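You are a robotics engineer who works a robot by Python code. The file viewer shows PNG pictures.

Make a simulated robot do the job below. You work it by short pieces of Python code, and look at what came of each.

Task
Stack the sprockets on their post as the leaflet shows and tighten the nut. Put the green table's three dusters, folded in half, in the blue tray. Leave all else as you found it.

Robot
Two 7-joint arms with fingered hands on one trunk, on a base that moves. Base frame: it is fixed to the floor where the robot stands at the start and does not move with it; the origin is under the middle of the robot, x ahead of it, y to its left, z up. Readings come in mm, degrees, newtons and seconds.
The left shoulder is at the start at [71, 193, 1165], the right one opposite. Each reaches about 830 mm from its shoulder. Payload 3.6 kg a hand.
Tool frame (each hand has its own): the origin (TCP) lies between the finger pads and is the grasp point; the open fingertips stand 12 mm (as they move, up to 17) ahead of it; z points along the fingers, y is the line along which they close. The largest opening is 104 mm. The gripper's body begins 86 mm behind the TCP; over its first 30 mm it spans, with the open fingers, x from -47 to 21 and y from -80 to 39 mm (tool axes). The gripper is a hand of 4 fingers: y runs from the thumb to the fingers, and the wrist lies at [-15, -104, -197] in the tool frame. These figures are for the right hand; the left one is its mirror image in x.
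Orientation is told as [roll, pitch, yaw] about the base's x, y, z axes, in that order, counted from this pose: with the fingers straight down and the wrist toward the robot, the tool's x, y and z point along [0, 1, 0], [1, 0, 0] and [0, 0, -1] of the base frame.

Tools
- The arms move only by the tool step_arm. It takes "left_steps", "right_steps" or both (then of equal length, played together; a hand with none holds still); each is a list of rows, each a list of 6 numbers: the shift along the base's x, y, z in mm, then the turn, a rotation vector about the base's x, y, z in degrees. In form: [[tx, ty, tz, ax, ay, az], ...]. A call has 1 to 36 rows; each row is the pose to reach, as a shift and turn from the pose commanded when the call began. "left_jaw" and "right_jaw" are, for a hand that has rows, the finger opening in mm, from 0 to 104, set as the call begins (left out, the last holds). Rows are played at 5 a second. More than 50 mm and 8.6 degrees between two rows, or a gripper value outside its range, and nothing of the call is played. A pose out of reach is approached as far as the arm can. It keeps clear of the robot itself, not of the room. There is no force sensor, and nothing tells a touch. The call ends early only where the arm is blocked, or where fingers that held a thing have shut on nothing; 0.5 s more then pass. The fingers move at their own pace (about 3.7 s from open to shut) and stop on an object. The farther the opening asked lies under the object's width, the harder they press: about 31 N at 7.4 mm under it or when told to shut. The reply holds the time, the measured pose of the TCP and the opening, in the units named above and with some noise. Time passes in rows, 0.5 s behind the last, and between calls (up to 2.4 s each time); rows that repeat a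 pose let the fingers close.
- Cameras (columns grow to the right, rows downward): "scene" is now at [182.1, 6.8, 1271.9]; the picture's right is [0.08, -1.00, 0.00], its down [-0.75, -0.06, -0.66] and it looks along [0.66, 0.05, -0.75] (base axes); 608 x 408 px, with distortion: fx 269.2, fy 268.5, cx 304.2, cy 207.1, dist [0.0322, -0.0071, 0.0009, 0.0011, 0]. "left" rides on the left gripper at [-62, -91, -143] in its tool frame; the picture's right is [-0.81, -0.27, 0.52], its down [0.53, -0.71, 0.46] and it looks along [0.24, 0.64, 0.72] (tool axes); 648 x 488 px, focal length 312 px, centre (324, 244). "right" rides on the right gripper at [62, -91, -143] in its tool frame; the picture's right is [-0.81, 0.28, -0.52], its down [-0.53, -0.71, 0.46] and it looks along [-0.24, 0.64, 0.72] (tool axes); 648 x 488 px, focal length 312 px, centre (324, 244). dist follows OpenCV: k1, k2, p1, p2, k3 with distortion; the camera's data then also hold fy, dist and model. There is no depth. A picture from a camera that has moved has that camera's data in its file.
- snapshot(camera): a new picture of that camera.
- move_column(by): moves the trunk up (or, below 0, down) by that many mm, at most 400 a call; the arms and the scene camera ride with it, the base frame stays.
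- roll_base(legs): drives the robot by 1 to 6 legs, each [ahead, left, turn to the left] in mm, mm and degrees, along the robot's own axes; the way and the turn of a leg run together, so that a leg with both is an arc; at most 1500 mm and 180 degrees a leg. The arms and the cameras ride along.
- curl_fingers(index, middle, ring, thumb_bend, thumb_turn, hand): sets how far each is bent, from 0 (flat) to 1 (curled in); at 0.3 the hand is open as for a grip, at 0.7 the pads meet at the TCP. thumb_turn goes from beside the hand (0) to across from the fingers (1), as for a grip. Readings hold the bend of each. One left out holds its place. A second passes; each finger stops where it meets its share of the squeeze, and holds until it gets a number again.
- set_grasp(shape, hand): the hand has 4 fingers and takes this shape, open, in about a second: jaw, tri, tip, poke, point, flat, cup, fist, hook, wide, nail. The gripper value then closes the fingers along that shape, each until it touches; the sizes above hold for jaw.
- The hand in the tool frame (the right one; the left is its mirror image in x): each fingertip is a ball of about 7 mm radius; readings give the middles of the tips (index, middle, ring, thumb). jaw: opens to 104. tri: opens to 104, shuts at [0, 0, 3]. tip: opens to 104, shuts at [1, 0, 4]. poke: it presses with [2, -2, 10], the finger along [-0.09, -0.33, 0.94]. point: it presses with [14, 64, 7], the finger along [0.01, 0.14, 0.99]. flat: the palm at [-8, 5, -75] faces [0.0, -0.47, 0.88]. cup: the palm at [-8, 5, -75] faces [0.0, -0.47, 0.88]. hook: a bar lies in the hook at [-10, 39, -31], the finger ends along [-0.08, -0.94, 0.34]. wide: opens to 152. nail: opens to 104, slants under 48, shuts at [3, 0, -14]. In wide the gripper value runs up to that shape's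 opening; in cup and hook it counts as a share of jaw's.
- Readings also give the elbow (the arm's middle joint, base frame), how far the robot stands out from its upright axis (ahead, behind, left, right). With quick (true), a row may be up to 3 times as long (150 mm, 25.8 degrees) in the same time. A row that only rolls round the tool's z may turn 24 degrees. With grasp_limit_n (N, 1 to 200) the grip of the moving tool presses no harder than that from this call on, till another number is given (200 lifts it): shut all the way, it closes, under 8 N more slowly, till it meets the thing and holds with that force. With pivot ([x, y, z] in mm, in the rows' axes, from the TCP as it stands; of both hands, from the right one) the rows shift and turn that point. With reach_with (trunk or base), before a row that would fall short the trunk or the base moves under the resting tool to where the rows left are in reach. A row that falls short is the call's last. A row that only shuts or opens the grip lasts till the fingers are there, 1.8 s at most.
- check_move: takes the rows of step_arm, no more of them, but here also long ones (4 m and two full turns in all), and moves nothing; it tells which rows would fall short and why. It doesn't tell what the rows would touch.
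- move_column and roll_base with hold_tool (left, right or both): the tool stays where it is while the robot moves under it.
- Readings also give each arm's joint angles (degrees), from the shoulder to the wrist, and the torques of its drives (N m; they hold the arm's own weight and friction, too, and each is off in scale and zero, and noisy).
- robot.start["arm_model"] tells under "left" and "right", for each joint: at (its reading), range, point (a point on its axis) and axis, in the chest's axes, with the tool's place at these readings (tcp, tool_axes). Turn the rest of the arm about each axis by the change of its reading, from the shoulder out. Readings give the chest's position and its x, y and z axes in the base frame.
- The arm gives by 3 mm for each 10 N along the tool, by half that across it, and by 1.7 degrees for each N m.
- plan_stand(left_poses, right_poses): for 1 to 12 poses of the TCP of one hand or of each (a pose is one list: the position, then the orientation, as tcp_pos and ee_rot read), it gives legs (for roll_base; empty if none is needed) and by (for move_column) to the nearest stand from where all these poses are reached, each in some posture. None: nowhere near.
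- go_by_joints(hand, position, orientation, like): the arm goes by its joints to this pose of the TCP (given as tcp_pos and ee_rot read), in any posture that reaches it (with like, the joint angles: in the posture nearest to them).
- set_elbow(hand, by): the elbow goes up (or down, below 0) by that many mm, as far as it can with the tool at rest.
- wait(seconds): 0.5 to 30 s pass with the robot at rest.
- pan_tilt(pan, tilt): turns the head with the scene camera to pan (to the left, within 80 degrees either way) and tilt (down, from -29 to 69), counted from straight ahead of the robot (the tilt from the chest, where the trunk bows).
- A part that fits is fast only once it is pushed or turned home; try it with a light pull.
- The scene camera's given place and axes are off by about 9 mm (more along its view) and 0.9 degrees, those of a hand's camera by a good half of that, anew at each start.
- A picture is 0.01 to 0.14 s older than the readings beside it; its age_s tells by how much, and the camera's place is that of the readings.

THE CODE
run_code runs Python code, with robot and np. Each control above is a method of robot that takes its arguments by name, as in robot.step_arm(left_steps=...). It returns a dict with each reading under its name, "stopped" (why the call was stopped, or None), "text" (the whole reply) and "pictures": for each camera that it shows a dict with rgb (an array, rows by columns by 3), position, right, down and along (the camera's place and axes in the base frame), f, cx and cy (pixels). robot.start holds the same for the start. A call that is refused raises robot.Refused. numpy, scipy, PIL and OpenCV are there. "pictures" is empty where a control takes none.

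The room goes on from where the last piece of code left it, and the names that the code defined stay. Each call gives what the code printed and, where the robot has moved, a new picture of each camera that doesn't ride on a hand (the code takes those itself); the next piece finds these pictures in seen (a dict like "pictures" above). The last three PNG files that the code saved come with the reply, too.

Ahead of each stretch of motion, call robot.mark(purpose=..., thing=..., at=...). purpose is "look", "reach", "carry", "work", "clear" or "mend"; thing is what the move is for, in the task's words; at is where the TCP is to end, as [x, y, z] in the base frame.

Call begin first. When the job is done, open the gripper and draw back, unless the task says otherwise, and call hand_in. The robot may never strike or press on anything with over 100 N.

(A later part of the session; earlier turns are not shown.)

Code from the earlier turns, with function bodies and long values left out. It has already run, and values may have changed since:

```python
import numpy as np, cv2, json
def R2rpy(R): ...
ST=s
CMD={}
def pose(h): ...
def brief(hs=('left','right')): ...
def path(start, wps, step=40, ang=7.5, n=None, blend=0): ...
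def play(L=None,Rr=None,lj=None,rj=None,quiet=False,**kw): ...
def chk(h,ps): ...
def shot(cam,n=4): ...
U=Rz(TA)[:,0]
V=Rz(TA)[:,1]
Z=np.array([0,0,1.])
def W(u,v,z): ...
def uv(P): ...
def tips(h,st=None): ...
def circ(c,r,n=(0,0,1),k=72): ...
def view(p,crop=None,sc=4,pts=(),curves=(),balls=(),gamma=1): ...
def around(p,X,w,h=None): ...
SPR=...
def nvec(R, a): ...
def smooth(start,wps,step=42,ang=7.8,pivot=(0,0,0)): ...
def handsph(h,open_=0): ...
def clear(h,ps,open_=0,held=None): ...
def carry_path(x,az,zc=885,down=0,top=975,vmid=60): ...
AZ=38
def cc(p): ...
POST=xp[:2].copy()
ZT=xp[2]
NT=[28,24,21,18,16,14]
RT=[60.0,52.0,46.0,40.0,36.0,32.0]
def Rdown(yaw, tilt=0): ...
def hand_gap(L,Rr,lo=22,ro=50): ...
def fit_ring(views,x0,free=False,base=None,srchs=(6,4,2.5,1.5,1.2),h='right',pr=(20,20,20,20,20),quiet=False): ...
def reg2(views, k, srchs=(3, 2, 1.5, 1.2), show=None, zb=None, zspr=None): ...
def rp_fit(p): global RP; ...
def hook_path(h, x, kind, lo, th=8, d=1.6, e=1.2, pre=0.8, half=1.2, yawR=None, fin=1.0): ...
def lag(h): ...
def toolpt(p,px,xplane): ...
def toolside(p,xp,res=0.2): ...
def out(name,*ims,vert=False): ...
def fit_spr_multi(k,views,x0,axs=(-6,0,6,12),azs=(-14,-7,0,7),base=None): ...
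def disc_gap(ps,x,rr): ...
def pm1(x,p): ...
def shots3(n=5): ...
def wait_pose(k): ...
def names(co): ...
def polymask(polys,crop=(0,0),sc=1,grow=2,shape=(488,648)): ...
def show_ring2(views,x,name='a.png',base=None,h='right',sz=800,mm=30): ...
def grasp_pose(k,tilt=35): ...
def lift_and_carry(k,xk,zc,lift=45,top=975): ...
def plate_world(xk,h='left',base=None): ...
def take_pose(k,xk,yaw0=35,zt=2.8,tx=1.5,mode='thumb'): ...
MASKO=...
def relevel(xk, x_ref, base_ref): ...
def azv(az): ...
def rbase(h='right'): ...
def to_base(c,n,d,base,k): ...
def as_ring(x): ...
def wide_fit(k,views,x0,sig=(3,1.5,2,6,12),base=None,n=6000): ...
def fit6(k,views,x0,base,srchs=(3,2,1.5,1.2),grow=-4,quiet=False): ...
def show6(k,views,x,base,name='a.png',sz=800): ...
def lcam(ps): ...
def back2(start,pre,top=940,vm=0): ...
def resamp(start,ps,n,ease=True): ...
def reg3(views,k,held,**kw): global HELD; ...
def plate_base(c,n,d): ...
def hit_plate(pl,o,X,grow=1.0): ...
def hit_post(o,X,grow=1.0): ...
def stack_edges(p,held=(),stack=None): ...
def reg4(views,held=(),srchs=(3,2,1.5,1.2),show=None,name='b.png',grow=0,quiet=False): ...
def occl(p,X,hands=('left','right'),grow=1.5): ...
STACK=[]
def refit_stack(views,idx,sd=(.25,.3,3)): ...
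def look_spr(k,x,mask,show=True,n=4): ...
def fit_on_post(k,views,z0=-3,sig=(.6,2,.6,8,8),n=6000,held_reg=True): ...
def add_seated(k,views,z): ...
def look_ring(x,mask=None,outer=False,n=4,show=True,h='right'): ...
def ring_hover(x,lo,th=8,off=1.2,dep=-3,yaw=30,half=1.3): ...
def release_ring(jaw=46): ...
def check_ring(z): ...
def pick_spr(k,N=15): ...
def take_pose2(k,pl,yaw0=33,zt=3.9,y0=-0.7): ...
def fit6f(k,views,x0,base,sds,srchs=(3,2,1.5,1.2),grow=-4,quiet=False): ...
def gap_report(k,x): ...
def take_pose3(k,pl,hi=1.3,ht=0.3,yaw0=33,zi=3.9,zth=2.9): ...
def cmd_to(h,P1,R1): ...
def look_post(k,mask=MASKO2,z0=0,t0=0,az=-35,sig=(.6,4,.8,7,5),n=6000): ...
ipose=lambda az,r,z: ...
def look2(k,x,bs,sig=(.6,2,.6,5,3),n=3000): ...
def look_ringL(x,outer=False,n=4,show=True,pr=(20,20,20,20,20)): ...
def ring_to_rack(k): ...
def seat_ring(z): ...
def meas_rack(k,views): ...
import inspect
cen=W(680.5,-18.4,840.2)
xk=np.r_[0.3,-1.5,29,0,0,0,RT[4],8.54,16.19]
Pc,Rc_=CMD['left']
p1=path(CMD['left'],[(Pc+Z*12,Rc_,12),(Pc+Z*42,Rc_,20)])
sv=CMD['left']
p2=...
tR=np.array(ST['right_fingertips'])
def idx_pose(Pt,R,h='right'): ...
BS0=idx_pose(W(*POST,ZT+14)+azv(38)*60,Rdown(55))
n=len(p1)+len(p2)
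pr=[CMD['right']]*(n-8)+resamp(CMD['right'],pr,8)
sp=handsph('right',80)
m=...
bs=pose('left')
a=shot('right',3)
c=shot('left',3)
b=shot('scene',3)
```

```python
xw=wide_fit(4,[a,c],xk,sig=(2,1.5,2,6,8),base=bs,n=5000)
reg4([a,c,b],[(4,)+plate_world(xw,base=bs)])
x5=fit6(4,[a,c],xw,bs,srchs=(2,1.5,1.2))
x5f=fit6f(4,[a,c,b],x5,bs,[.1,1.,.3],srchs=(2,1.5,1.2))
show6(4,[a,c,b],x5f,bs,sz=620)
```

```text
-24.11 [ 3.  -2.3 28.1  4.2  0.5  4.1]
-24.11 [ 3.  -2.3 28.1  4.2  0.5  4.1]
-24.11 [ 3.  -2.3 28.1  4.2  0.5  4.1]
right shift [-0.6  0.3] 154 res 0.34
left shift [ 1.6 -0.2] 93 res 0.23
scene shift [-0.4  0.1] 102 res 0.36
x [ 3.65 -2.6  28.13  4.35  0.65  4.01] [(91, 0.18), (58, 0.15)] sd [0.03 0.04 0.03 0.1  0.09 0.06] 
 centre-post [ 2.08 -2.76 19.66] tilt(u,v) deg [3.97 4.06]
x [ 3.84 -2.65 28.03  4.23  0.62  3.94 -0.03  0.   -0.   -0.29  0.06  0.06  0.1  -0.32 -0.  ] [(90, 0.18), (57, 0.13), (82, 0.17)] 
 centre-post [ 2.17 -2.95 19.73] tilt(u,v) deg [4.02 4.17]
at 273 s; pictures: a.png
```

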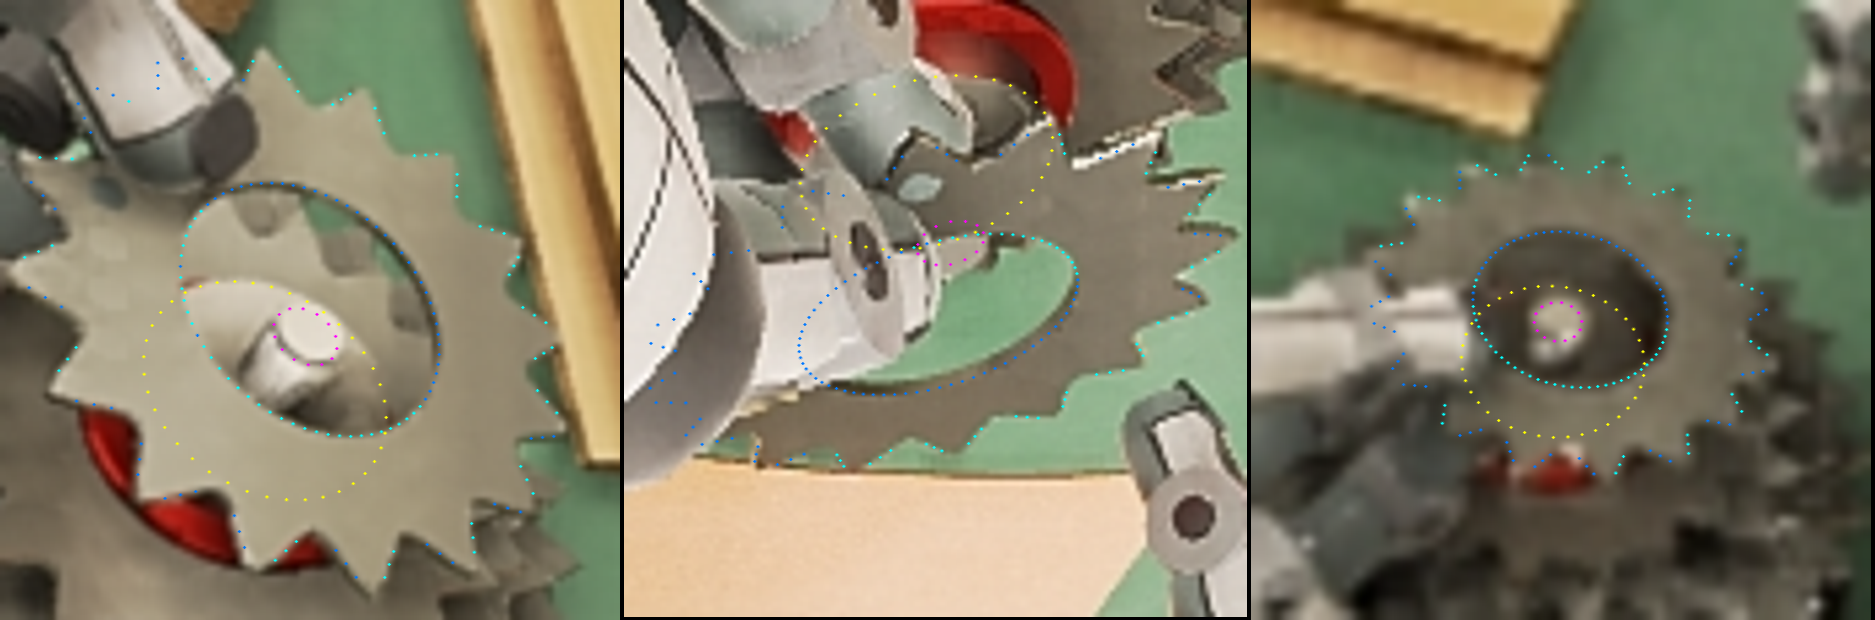

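```python
x5=(x5+x5f)/2
LO=45
hp=hook_path('left',x5,'spr',azv(LO),13)['ps']
def tipinfo(P,R,h='left'):
    Pm,Rm=pose(h);Pc,Rc=CMD[h]
    P=P-(Pc-Pm);R=(Rc@Rm.T).T@R
    T=np.array(ST[h+'_fingertips'])[[0,1,3]]@R.T+P;d=uv(T)-np.r_[POST,ZT]
    return np.c_[np.hypot(d[:,0],d[:,1]),d[:,2]].round(1).tolist()
for row in [(13,1.3,-1.5),(13,1.3,1.5),(13,1.3,3),(13,-.3,3),(12,-.3,3),(14,-.3,3)]:
    P,R=hp(*row);print(row,tipinfo(P,R),R2rpy(R).round(1))
sp=handsph('left',0);P,R=hp(13,0,3);C=sp[:,:3]@R.T+P;d=uv(C)-np.r_[POST,ZT]
print(np.c_[np.hypot(d[:,0],d[:,1]),d[:,2],sp[:,3]].round(0)[np.hypot(d[:,0],d[:,1])<90])
cw,nw,dw=plate_world(x5,base=bs);print('tooth az',np.degrees(np.arctan2(dw@U,dw@V)))
k_,c_,n_,d_=STACK[5];print('S4 tooth az',np.degrees(np.arctan2(d_@U,d_@V))%20)
```

```text
(13, 1.3, -1.5) [[26.5, 8.8], [24.4, 6.4], [21.5, 18.9]] [  -3.3   72.8 -139.3]
(13, 1.3, 1.5) [[26.5, 5.8], [24.4, 3.4], [21.5, 15.9]] [  -3.3   72.8 -139.3]
(13, 1.3, 3) [[26.5, 4.3], [24.4, 1.9], [21.5, 14.4]] [  -3.3   72.8 -139.3]
(13, -0.3, 3) [[28.0, 4.3], [25.9, 1.9], [23.1, 14.4]] [  -3.3   72.8 -139.3]
(12, -0.3, 3) [[28.1, 3.6], [25.9, 1.2], [23.3, 13.7]] [  -3.1   73.8 -139. ]
(14, -0.3, 3) [[28.0, 5.0], [25.9, 2.6], [22.9, 15.1]] [  -3.6   71.8 -139.5]
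[[28.  1.  8.]
 [47. -4. 10.]
 [73. -6. 11.]
 [28.  1.  8.]
 [46. -4. 10.]
 [72. -6. 11.]
 [35.  0.  8.]
 [53. -4. 10.]
 [77. -7. 11.]
 [22. 15.  8.]
 [37. 30. 12.]
 [56. 51. 14.]
 [79. 71. 19.]]
tooth az 41.8209696127382
S4 tooth az 12.31125356514157
at 273 s; pictures: none, as the robot has not moved
```

```python
LO=43
hp=hook_path('left',x5,'spr',azv(LO),13)['ps']
pl=path(CMD['left'],[hp(13,1.3,-2)+(8,)],ang=4)+[hp(13,1.3,0),hp(13,1.3,1.5),hp(13,1.0,2.5),hp(13,.3,2.7),hp(13,-.2,2.7)]
BS1=idx_pose(W(*POST,ZT-3)+azv(42.3)*47,Rdown(55))
pr=resamp(CMD['right'],[BS1],len(pl)-2)
hand_gap(pl,pr,0,80)
robot.mark(purpose='carry',thing='sprocket 5',at=pl[-1][0].round(1).tolist())
play(L=pl,Rr=pr,grasp_limit_n=14);lag('left');lag('right')
print(np.array(ST['left_fingertips']).tolist())
bs=pose('left')
a=shot('right',3);c=shot('left',3);b=shot('scene',3);a['mask']=MASKO
TL=tips('left');TR=tips('right')
out('b.png',*[view(cc(p),around(cc(p),W(*POST,ZT),w_),450/w_,balls=[TR[0]]) for p,w_ in ((a,120),(c,100))])
reg4([a,c,b],[(4,)+plate_world(x5,base=bs)])
x5b=fit6f(4,[a,c,b],x5,bs,[.1,1.,.3],srchs=(3,2,1.5,1.2))
show6(4,[a,c,b],x5b,bs,sz=620)
```

```text
hand gap 42
t 274.7 stopped None base [899.9, -566.1, 96.8] chest [895.1, -510.4, 1174.8]
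left [836.6, -136.2, 871.5] [-2.1, 73.0, -138.1] w 0.0 q [88.7, 49.8, -88.6, 133.0, 40.1, -57.7, -142.7] elb [461.0, -348.0, 1055.0]
right [928.4, -122.0, 861.6] [-0.1, 0.0, 137.1] w 77.2 q [110.3, 53.0, -103.6, 128.3, -135.0, 50.4, -129.5] elb [1290.0, -237.0, 1129.0]
lag uvz [0.6 0.4 1.7]
lag uvz [-0.3 -0.5 -0.1]
[[-9.3, 2.5, 4.0], [9.1, 2.7, 3.1], [26.1, -4.4, -65.8], [-0.1, -8.0, 2.9]]
right shift [ 0.  -1.1] 91 res 0.49
left shift [1.8 0.9] 64 res 0.51
scene shift [-0.2  0.2] 115 res 0.30
x [ 3.93 -3.84 28.38  7.77 -3.09  4.29  0.01 -0.04  0.02 -0.49  0.47  0.12  0.25  0.24 -0.02] [(75, 0.17), (57, 0.12), (82, 0.19)] 
 centre-post [1.2  0.84 5.62] tilt(u,v) deg [3.7  8.73]
at 275 s; pictures: scene, b.png, a.png
```

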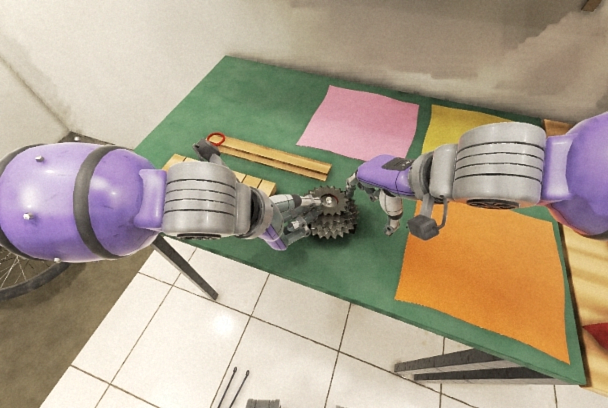

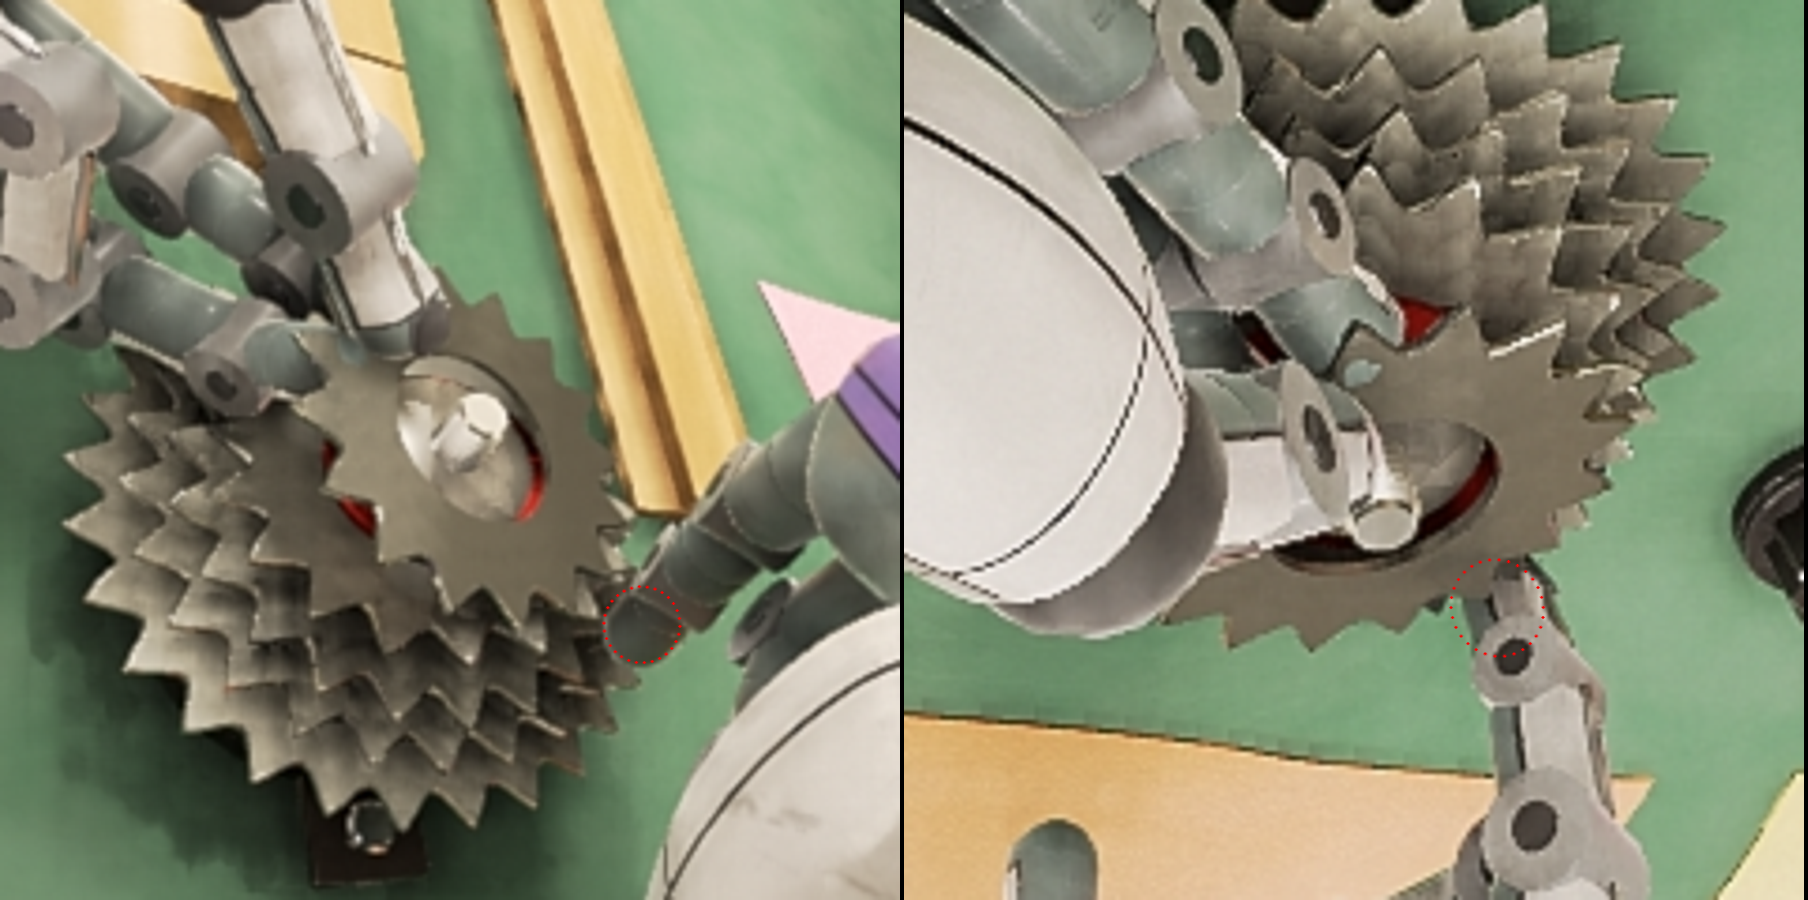

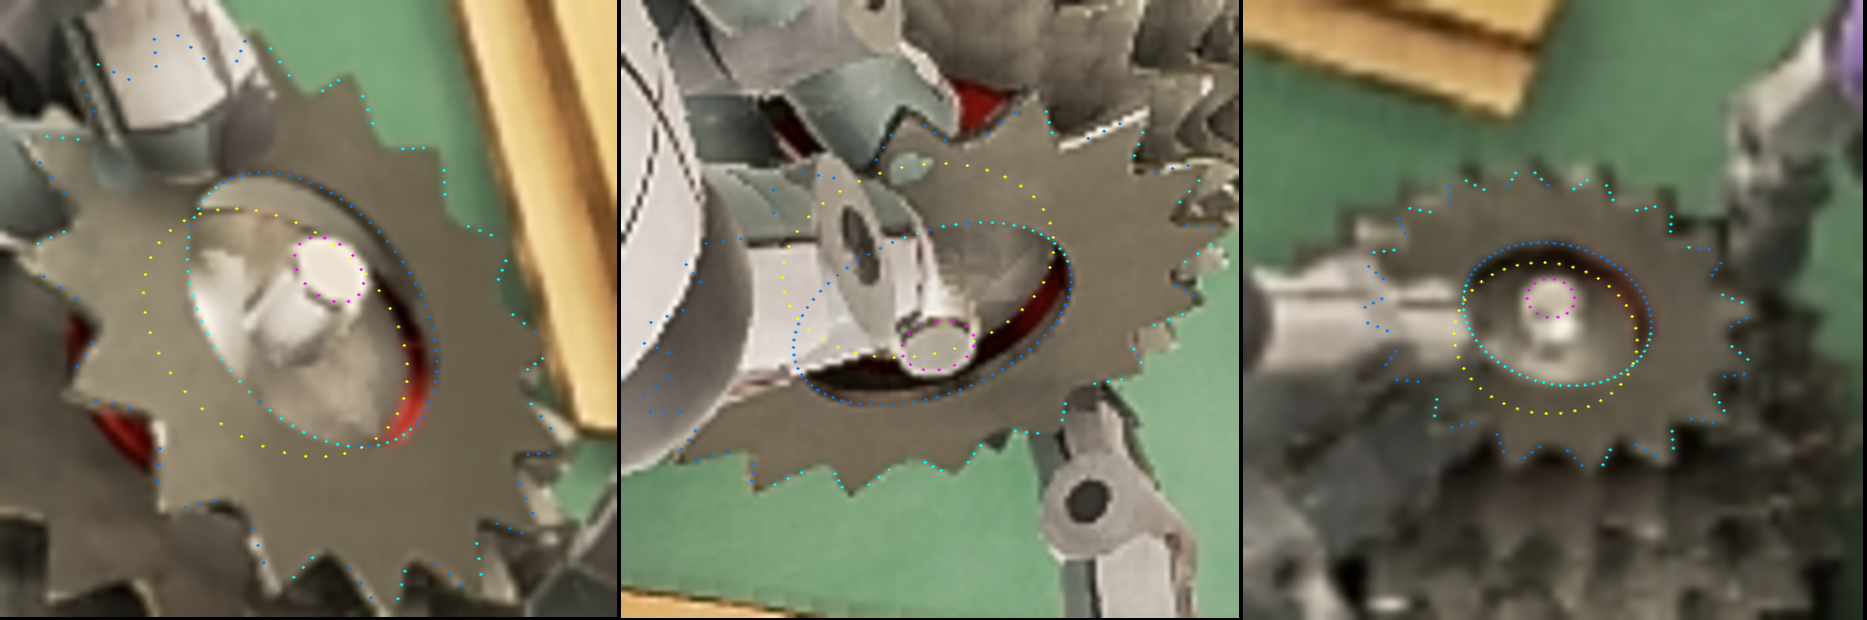

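```python
print(tipinfo(*hp(19.5,1.8,2.2)))
pl=[hp(16,1.8,0.5),hp(19.5,1.8,1.2),hp(19.5,1.8,2.2)]
chk('left',pl)
robot.mark(purpose='carry',thing='sprocket 5',at=pl[-1][0].round(1).tolist())
play(L=pl);lag('left')
print(np.array(ST['left_fingertips']).tolist())
def look5(k,x,w1=120,w2=100):
    bs=pose('left')
    a=shot('right',3);c=shot('left',3);b=shot('scene',3);a['mask']=MASKO
    TR=tips('right')
    out('b.png',*[view(cc(p),around(cc(p),W(*POST,ZT),w_),450/w_,balls=[TR[0]]) for p,w_ in ((a,w1),(c,w2))])
    reg4([a,c,b],[(k,)+plate_world(x,base=bs)],quiet=True)
    x=fit6f(k,[a,c,b],x,bs,[.1,1.,.3],srchs=(4,3,2,1.5),quiet=True)
    reg4([a,c,b],[(k,)+plate_world(x,base=bs)])
    x=fit6f(k,[a,c,b],x,bs,[.1,1.,.3],srchs=(2,1.5,1.2))
    show6(k,[a,c,b],x,bs,sz=620)
    cw,nw,dw=plate_world(x,base=bs);lo=nw*[1,1,0];t=np.degrees(np.arcsin(np.linalg.norm(lo)));lo/=np.linalg.norm(lo)
    d=cw-W(*POST,ZT)
    print('tilt %.1f low az %.0f offset along %.2f across %.2f depth %.2f'%(t,np.degrees(np.arctan2(lo@U,lo@V)),d@lo,d@np.cross(lo,Z),1.2+16.2*np.sin(np.radians(t))-d[2]))
    return x,(a,c,b)
x5b,vs=look5(4,(x5+x5b)/2)
```

```text
[[24.8, 12.0], [23.0, 11.8], [18.5, 21.8]]
every row is in reach
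left fingertips at the last pose, as now bent (base frame): [[834.0, -127.0, 871.0], [846.0, -140.0, 871.0], [814.0, -194.0, 905.0], [843.0, -131.0, 881.0]]
t 275.8 stopped None base [899.9, -566.1, 96.8] chest [895.0, -510.2, 1174.8]
left [838.4, -134.9, 874.7] [-3.2, 66.1, -139.1] w 0.0 q [93.3, 45.8, -88.6, 131.8, 47.9, -65.9, -143.3] elb [474.0, -325.1, 1065.0]
lag uvz [ 0.3 -0.1 -0.5]
[[-9.1, 3.9, 3.5], [9.8, 3.1, 3.6], [26.1, -4.4, -65.8], [0.1, -7.9, 2.0]]
right shift [0.  0.2] 96 res 0.36
left shift [2.3 0.3] 87 res 0.53
scene shift [-0.2  0.2] 108 res 0.25
x [ 3.42 -3.38 28.23  6.88 -1.34  3.62  0.02 -0.    0.01 -0.12 -0.1  -0.45 -0.03  0.21  0.  ] [(78, 0.16), (58, 0.14), (72, 0.2)] 
 centre-post [1.65 1.91 5.07] tilt(u,v) deg [10.27 13.22]
tilt 17.0 low az 38 offset along 2.52 across 0.14 depth 0.86
at 276 s; pictures: scene, b.png, a.png
```

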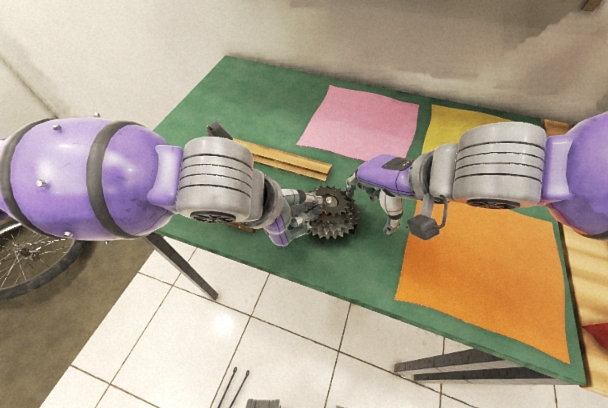

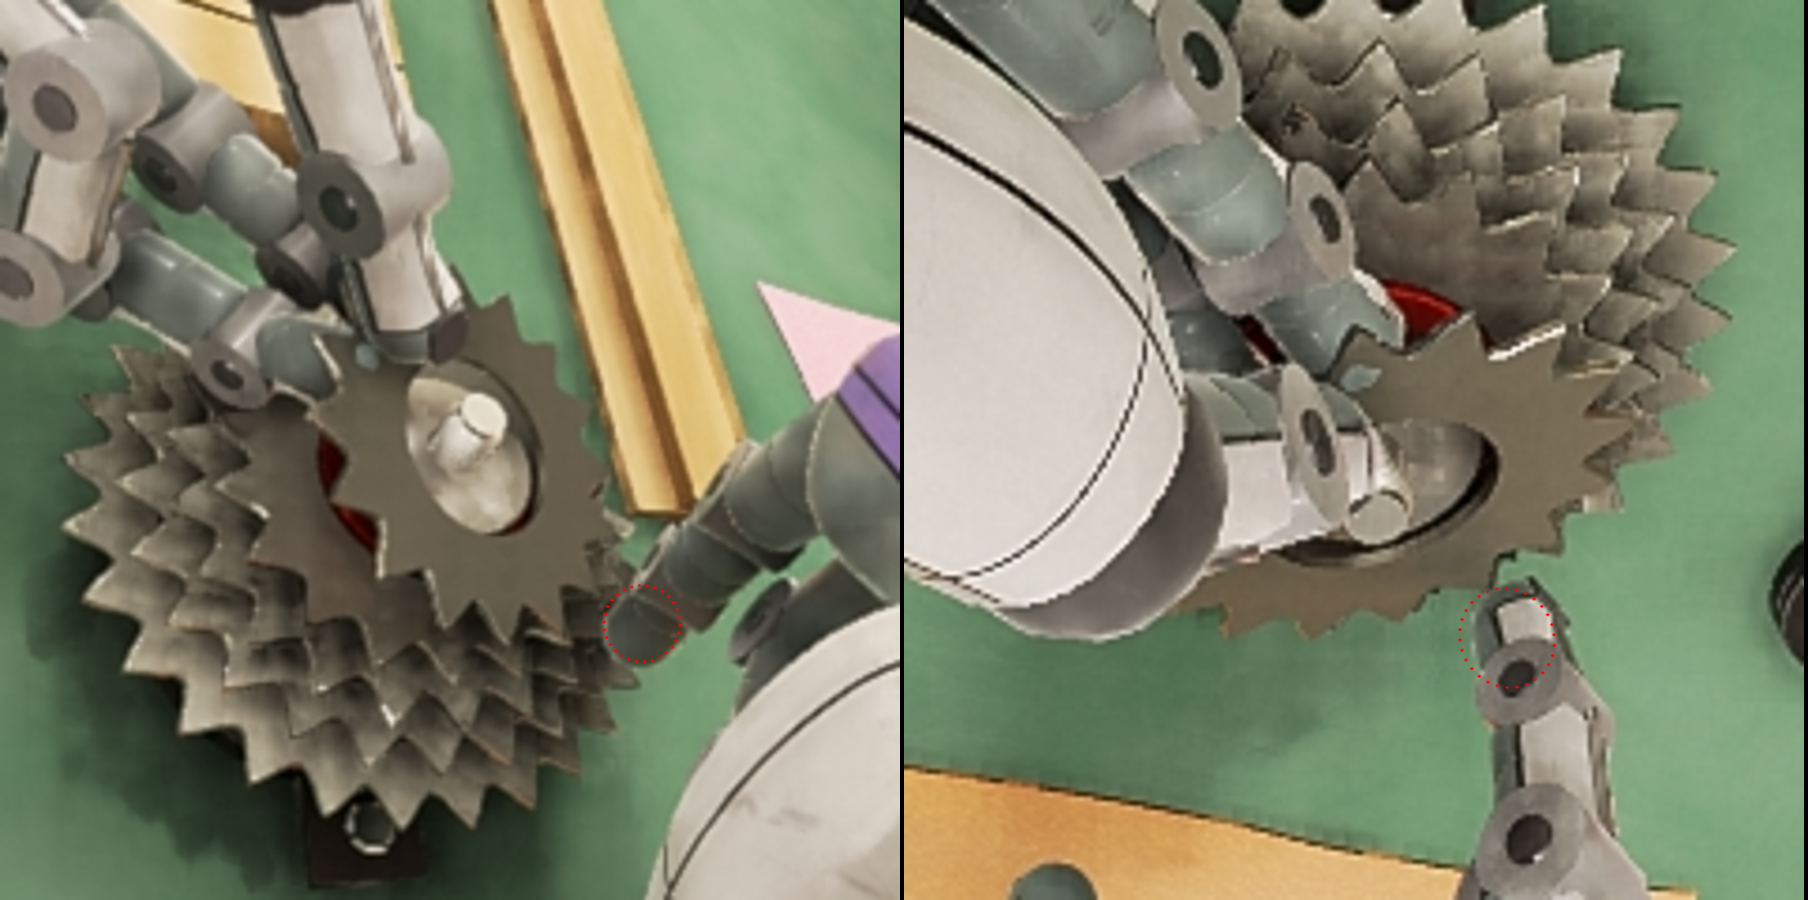

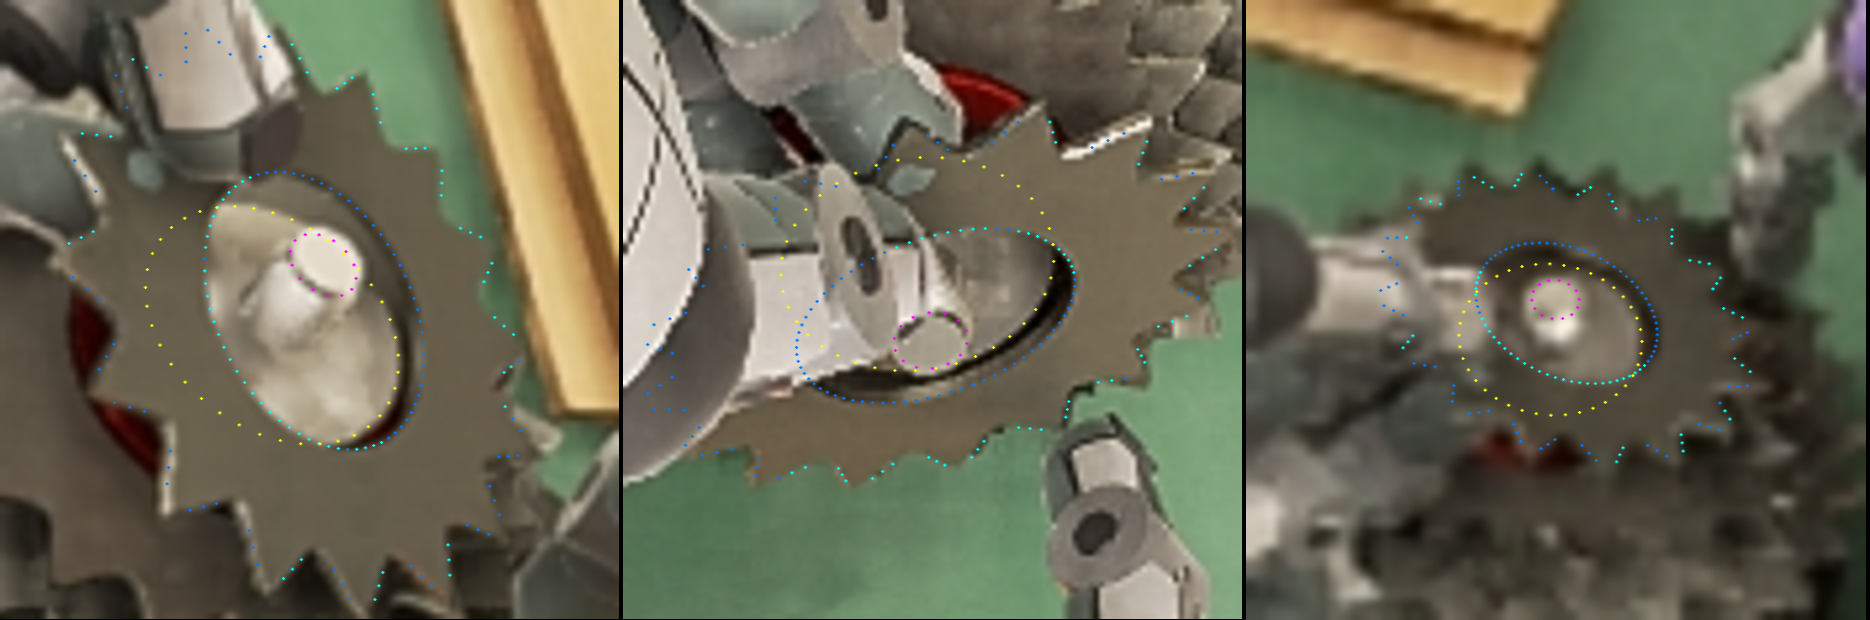

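```python
x5=x5b;LO=40
hp=hook_path('left',x5,'spr',azv(LO),17)['ps']
pl=[hp(17,1.9,2.6),hp(17,1.0,2.8),hp(17,0.3,2.8)]
Pm,Rm=pose('right');Pc,Rc_=CMD['right']
tgt=W(*POST,ZT-4.8)+azv(41.8)*42.4
d=tgt-tips('right')[0];print(uv(d))
pr=[(Pc+d*f_,Rc_) for f_ in (.4,.8,1)]
play(L=pl,Rr=pr,quiet=True);lag('left');lag('right')
print(np.array(ST['left_fingertips']).tolist())
x5b,vs=look5(4,x5)
d=uv(tips('right')[0])-np.r_[POST,ZT];print(np.hypot(*d[:2]),d[2])
```

```text
[-2.9 -2.9 -1.9]
lag uvz [0.4 0.2 0.4]
lag uvz [ 0.3  0.8 -0.1]
[[-9.1, 3.9, 3.5], [9.3, 3.3, 3.6], [26.1, -4.4, -65.8], [0.1, -7.9, 2.0]]
right shift [-0.3 -0. ] 98 res 0.36
left shift [2.1 0.1] 83 res 0.51
scene shift [-0.3  0.3] 125 res 0.39
x [ 3.1  -3.06 28.45  6.57 -0.53  2.78  0.   -0.    0.   -0.05 -0.06 -0.32  0.03  0.05  0.  ] [(77, 0.1), (59, 0.16), (72, 0.13)] 
 centre-post [0.09 0.85 3.84] tilt(u,v) deg [11.21 12.46]
tilt 17.0 low az 42 offset along 0.69 across -0.50 depth 2.10
43.695898347979245 -5.018390069663042
at 277 s; pictures: scene, b.png, a.png
```

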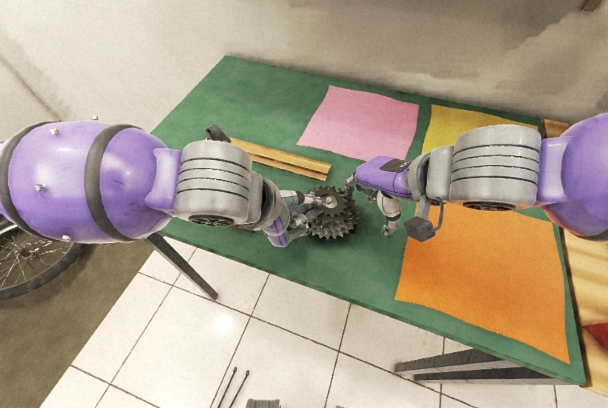

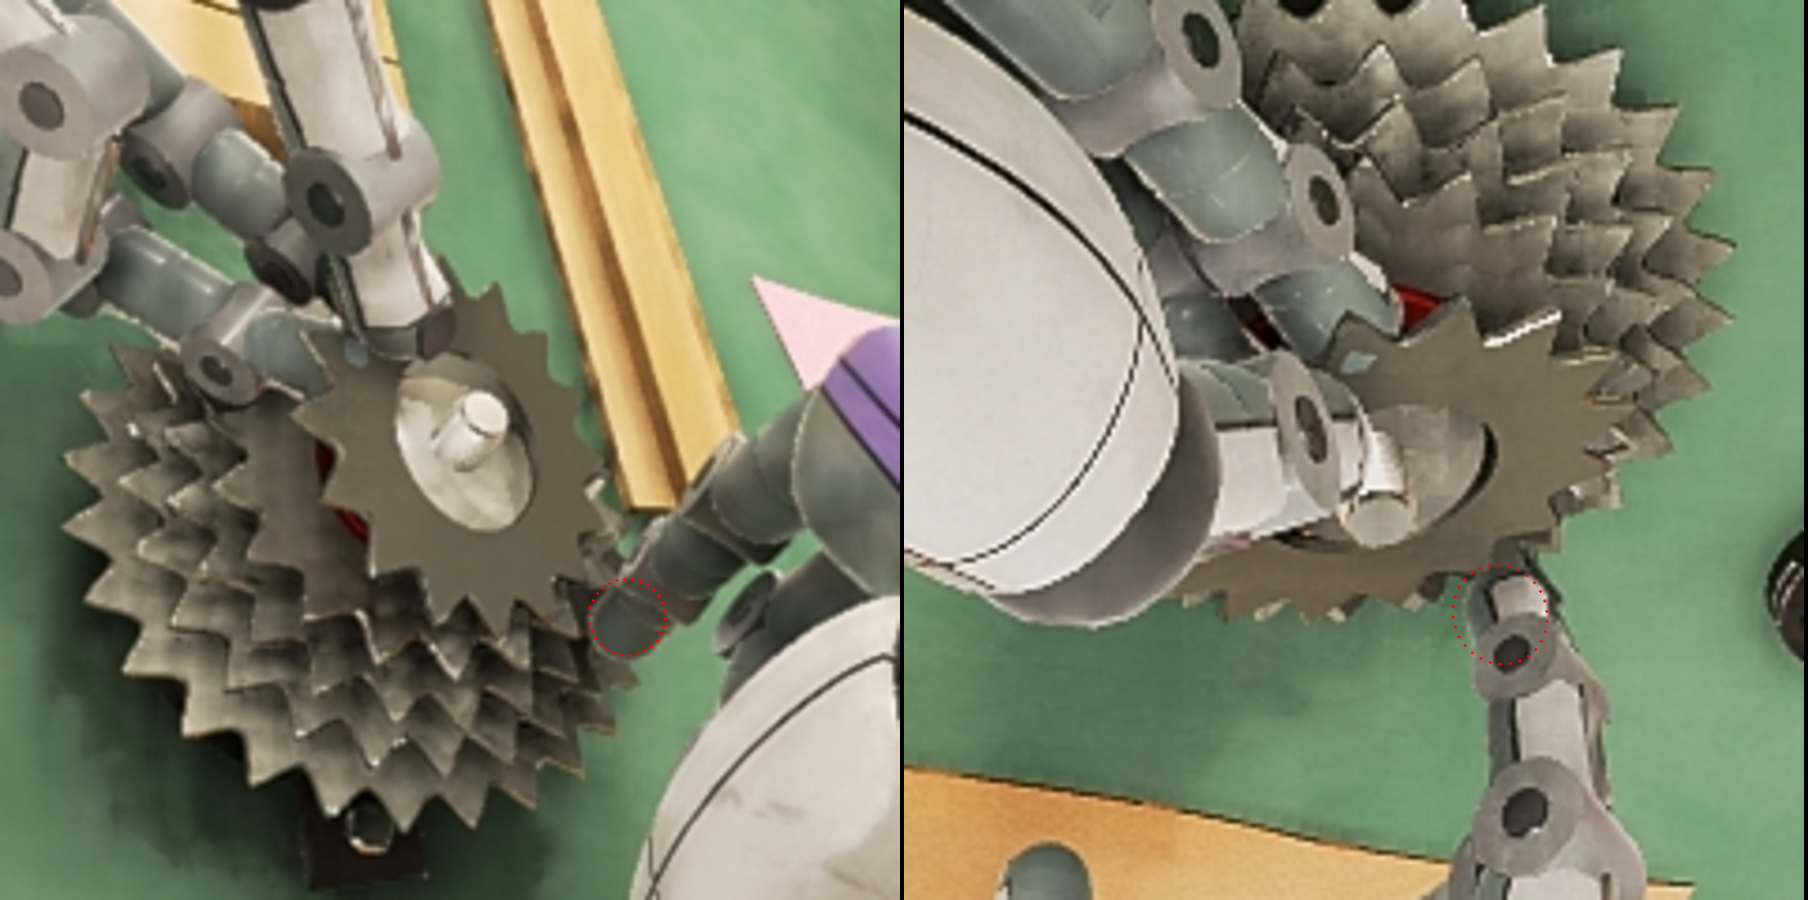

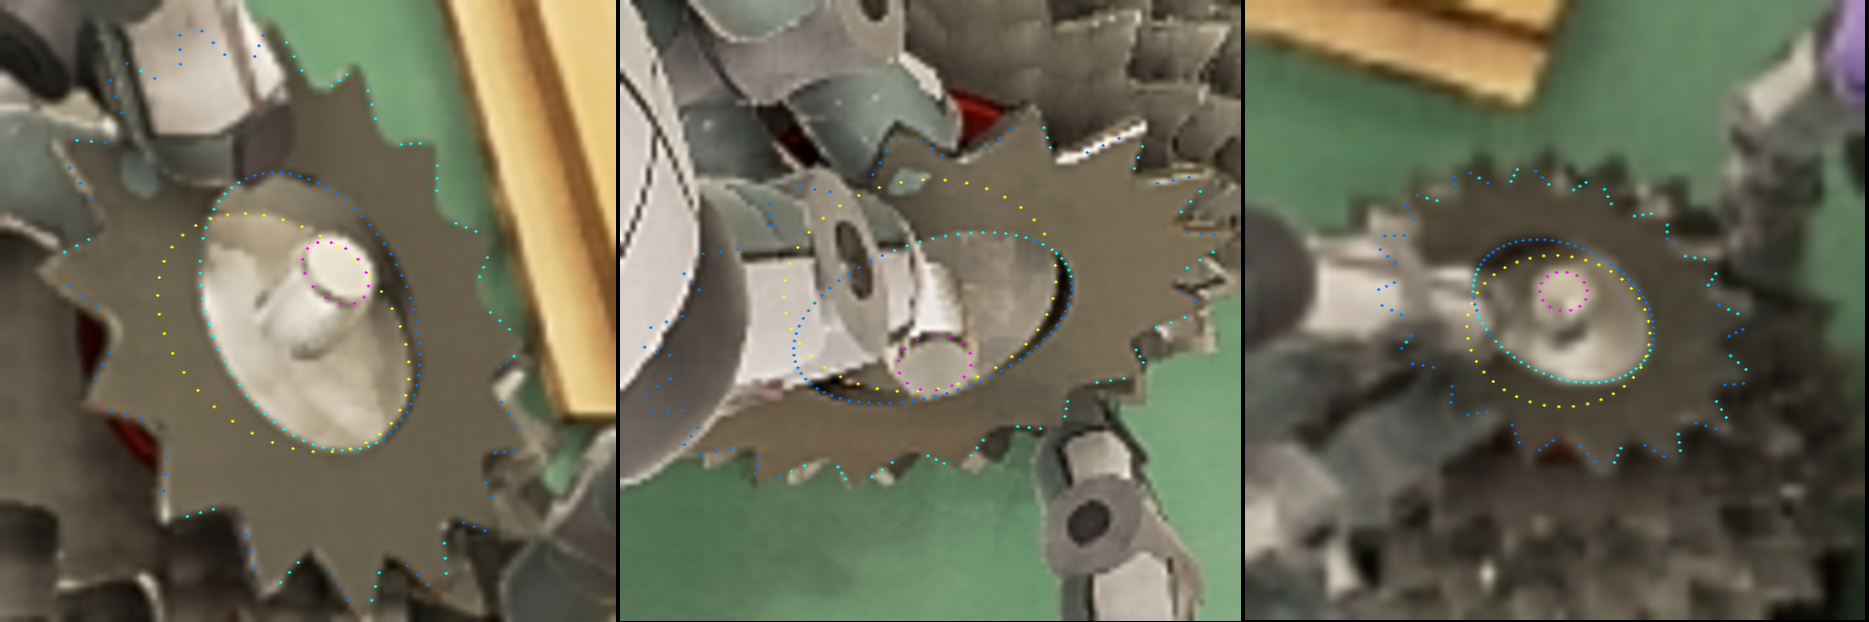

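```python
def teeth(k,x,base=None):
    cw,nw,dw=plate_world(x,base=base);e=np.cross(nw,dw);t=np.arange(NT[k])*2*np.pi/NT[k]
    return cw+RT[k]*(np.cos(t)[:,None]*dw+np.sin(t)[:,None]*e)
T5=teeth(4,x5b);Ti=tips('right')[0]
D=np.linalg.norm(T5-Ti,axis=1);d=uv(T5)-np.r_[POST,ZT]
for j in np.argsort(D)[:3]: print(D[j].round(1),'az',np.degrees(np.arctan2(d[j,0],d[j,1])).round(1),'r',np.hypot(*d[j,:2]).round(1),'z',d[j,2].round(1))
d=uv(Ti)-np.r_[POST,ZT];print(np.degrees(np.arctan2(d[0],d[1])))
a,c,b=vs
out('b.png',*[view(cc(p),around(cc(p),Ti,w_),300/w_,balls=[Ti],pts=T5) for p,w_ in ((a,40),(c,40),(b,20))])
```

```text
8.8 az 39.7 r 35.1 z -6.7
16.8 az 62.8 r 35.1 z -6.0
18.7 az 16.8 r 35.5 z -5.8
41.52784647292854
at 277 s; pictures: b.png
```

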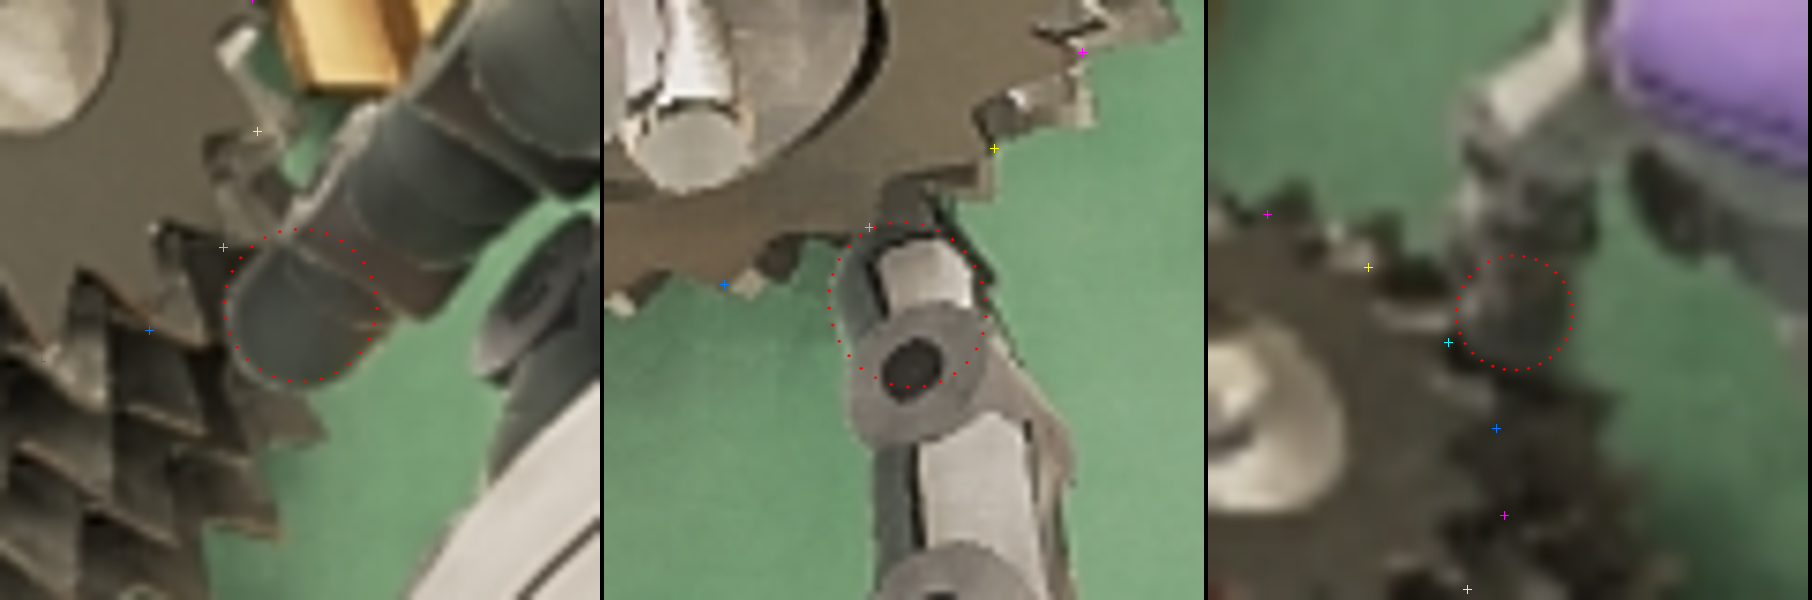

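```python
Pc,Rc_=CMD['left'];w=azv(228)
pl=[(Pc,Rc_),(Pc+Z*2.5,Rc_),(Pc+Z*5.5+w*1,Rc_),(Pc+Z*8+w*16,Rc_),(Pc+Z*18+azv(238)*52,Rc_),(Pc+Z*30+azv(246)*80,Rc_)]
chk('left',pl)
Pr,Rr_=CMD['right'];d=(W(*POST,ZT-5)+azv(40.5)*42.3)-tips('right')[0];print(uv(d))
pr=[(Pr+d,Rr_)]
robot.mark(purpose='clear',thing='sprocket 5',at=pl[-1][0].round(1).tolist())
play(L=pl,Rr=pr,lj=13);lag('right')
a=shot('right',3);c=shot('left',3);b=shot('scene',3);a['mask']=MASKO
out('b.png',*[view(cc(p),around(cc(p),W(*POST,ZT),w_),450/w_) for p,w_ in ((a,110),(c,70))])
```

```text
every row is in reach
left fingertips at the last pose, as now bent (base frame): [[755.0, -151.0, 898.0], [767.0, -164.0, 898.0], [735.0, -218.0, 933.0], [764.0, -155.0, 910.0]]
[-1.5 -0.5  0. ]
t 278.5 stopped None base [899.9, -566.1, 96.8] chest [895.3, -509.9, 1174.8]
left [760.1, -158.1, 904.1] [-4.3, 66.4, -140.1] w 12.9 q [95.9, 64.7, -86.7, 139.6, 56.7, -60.0, -153.8] elb [417.0, -400.0, 1106.0]
right [924.7, -123.5, 859.8] [-0.2, 0.0, 136.8] w 80.3 q [109.7, 52.2, -103.4, 128.5, -136.1, 51.2, -128.2] elb [1287.0, -234.0, 1127.0]
lag uvz [ 0.7  0.9 -0.1]
at 278 s; pictures: scene, b.png
```

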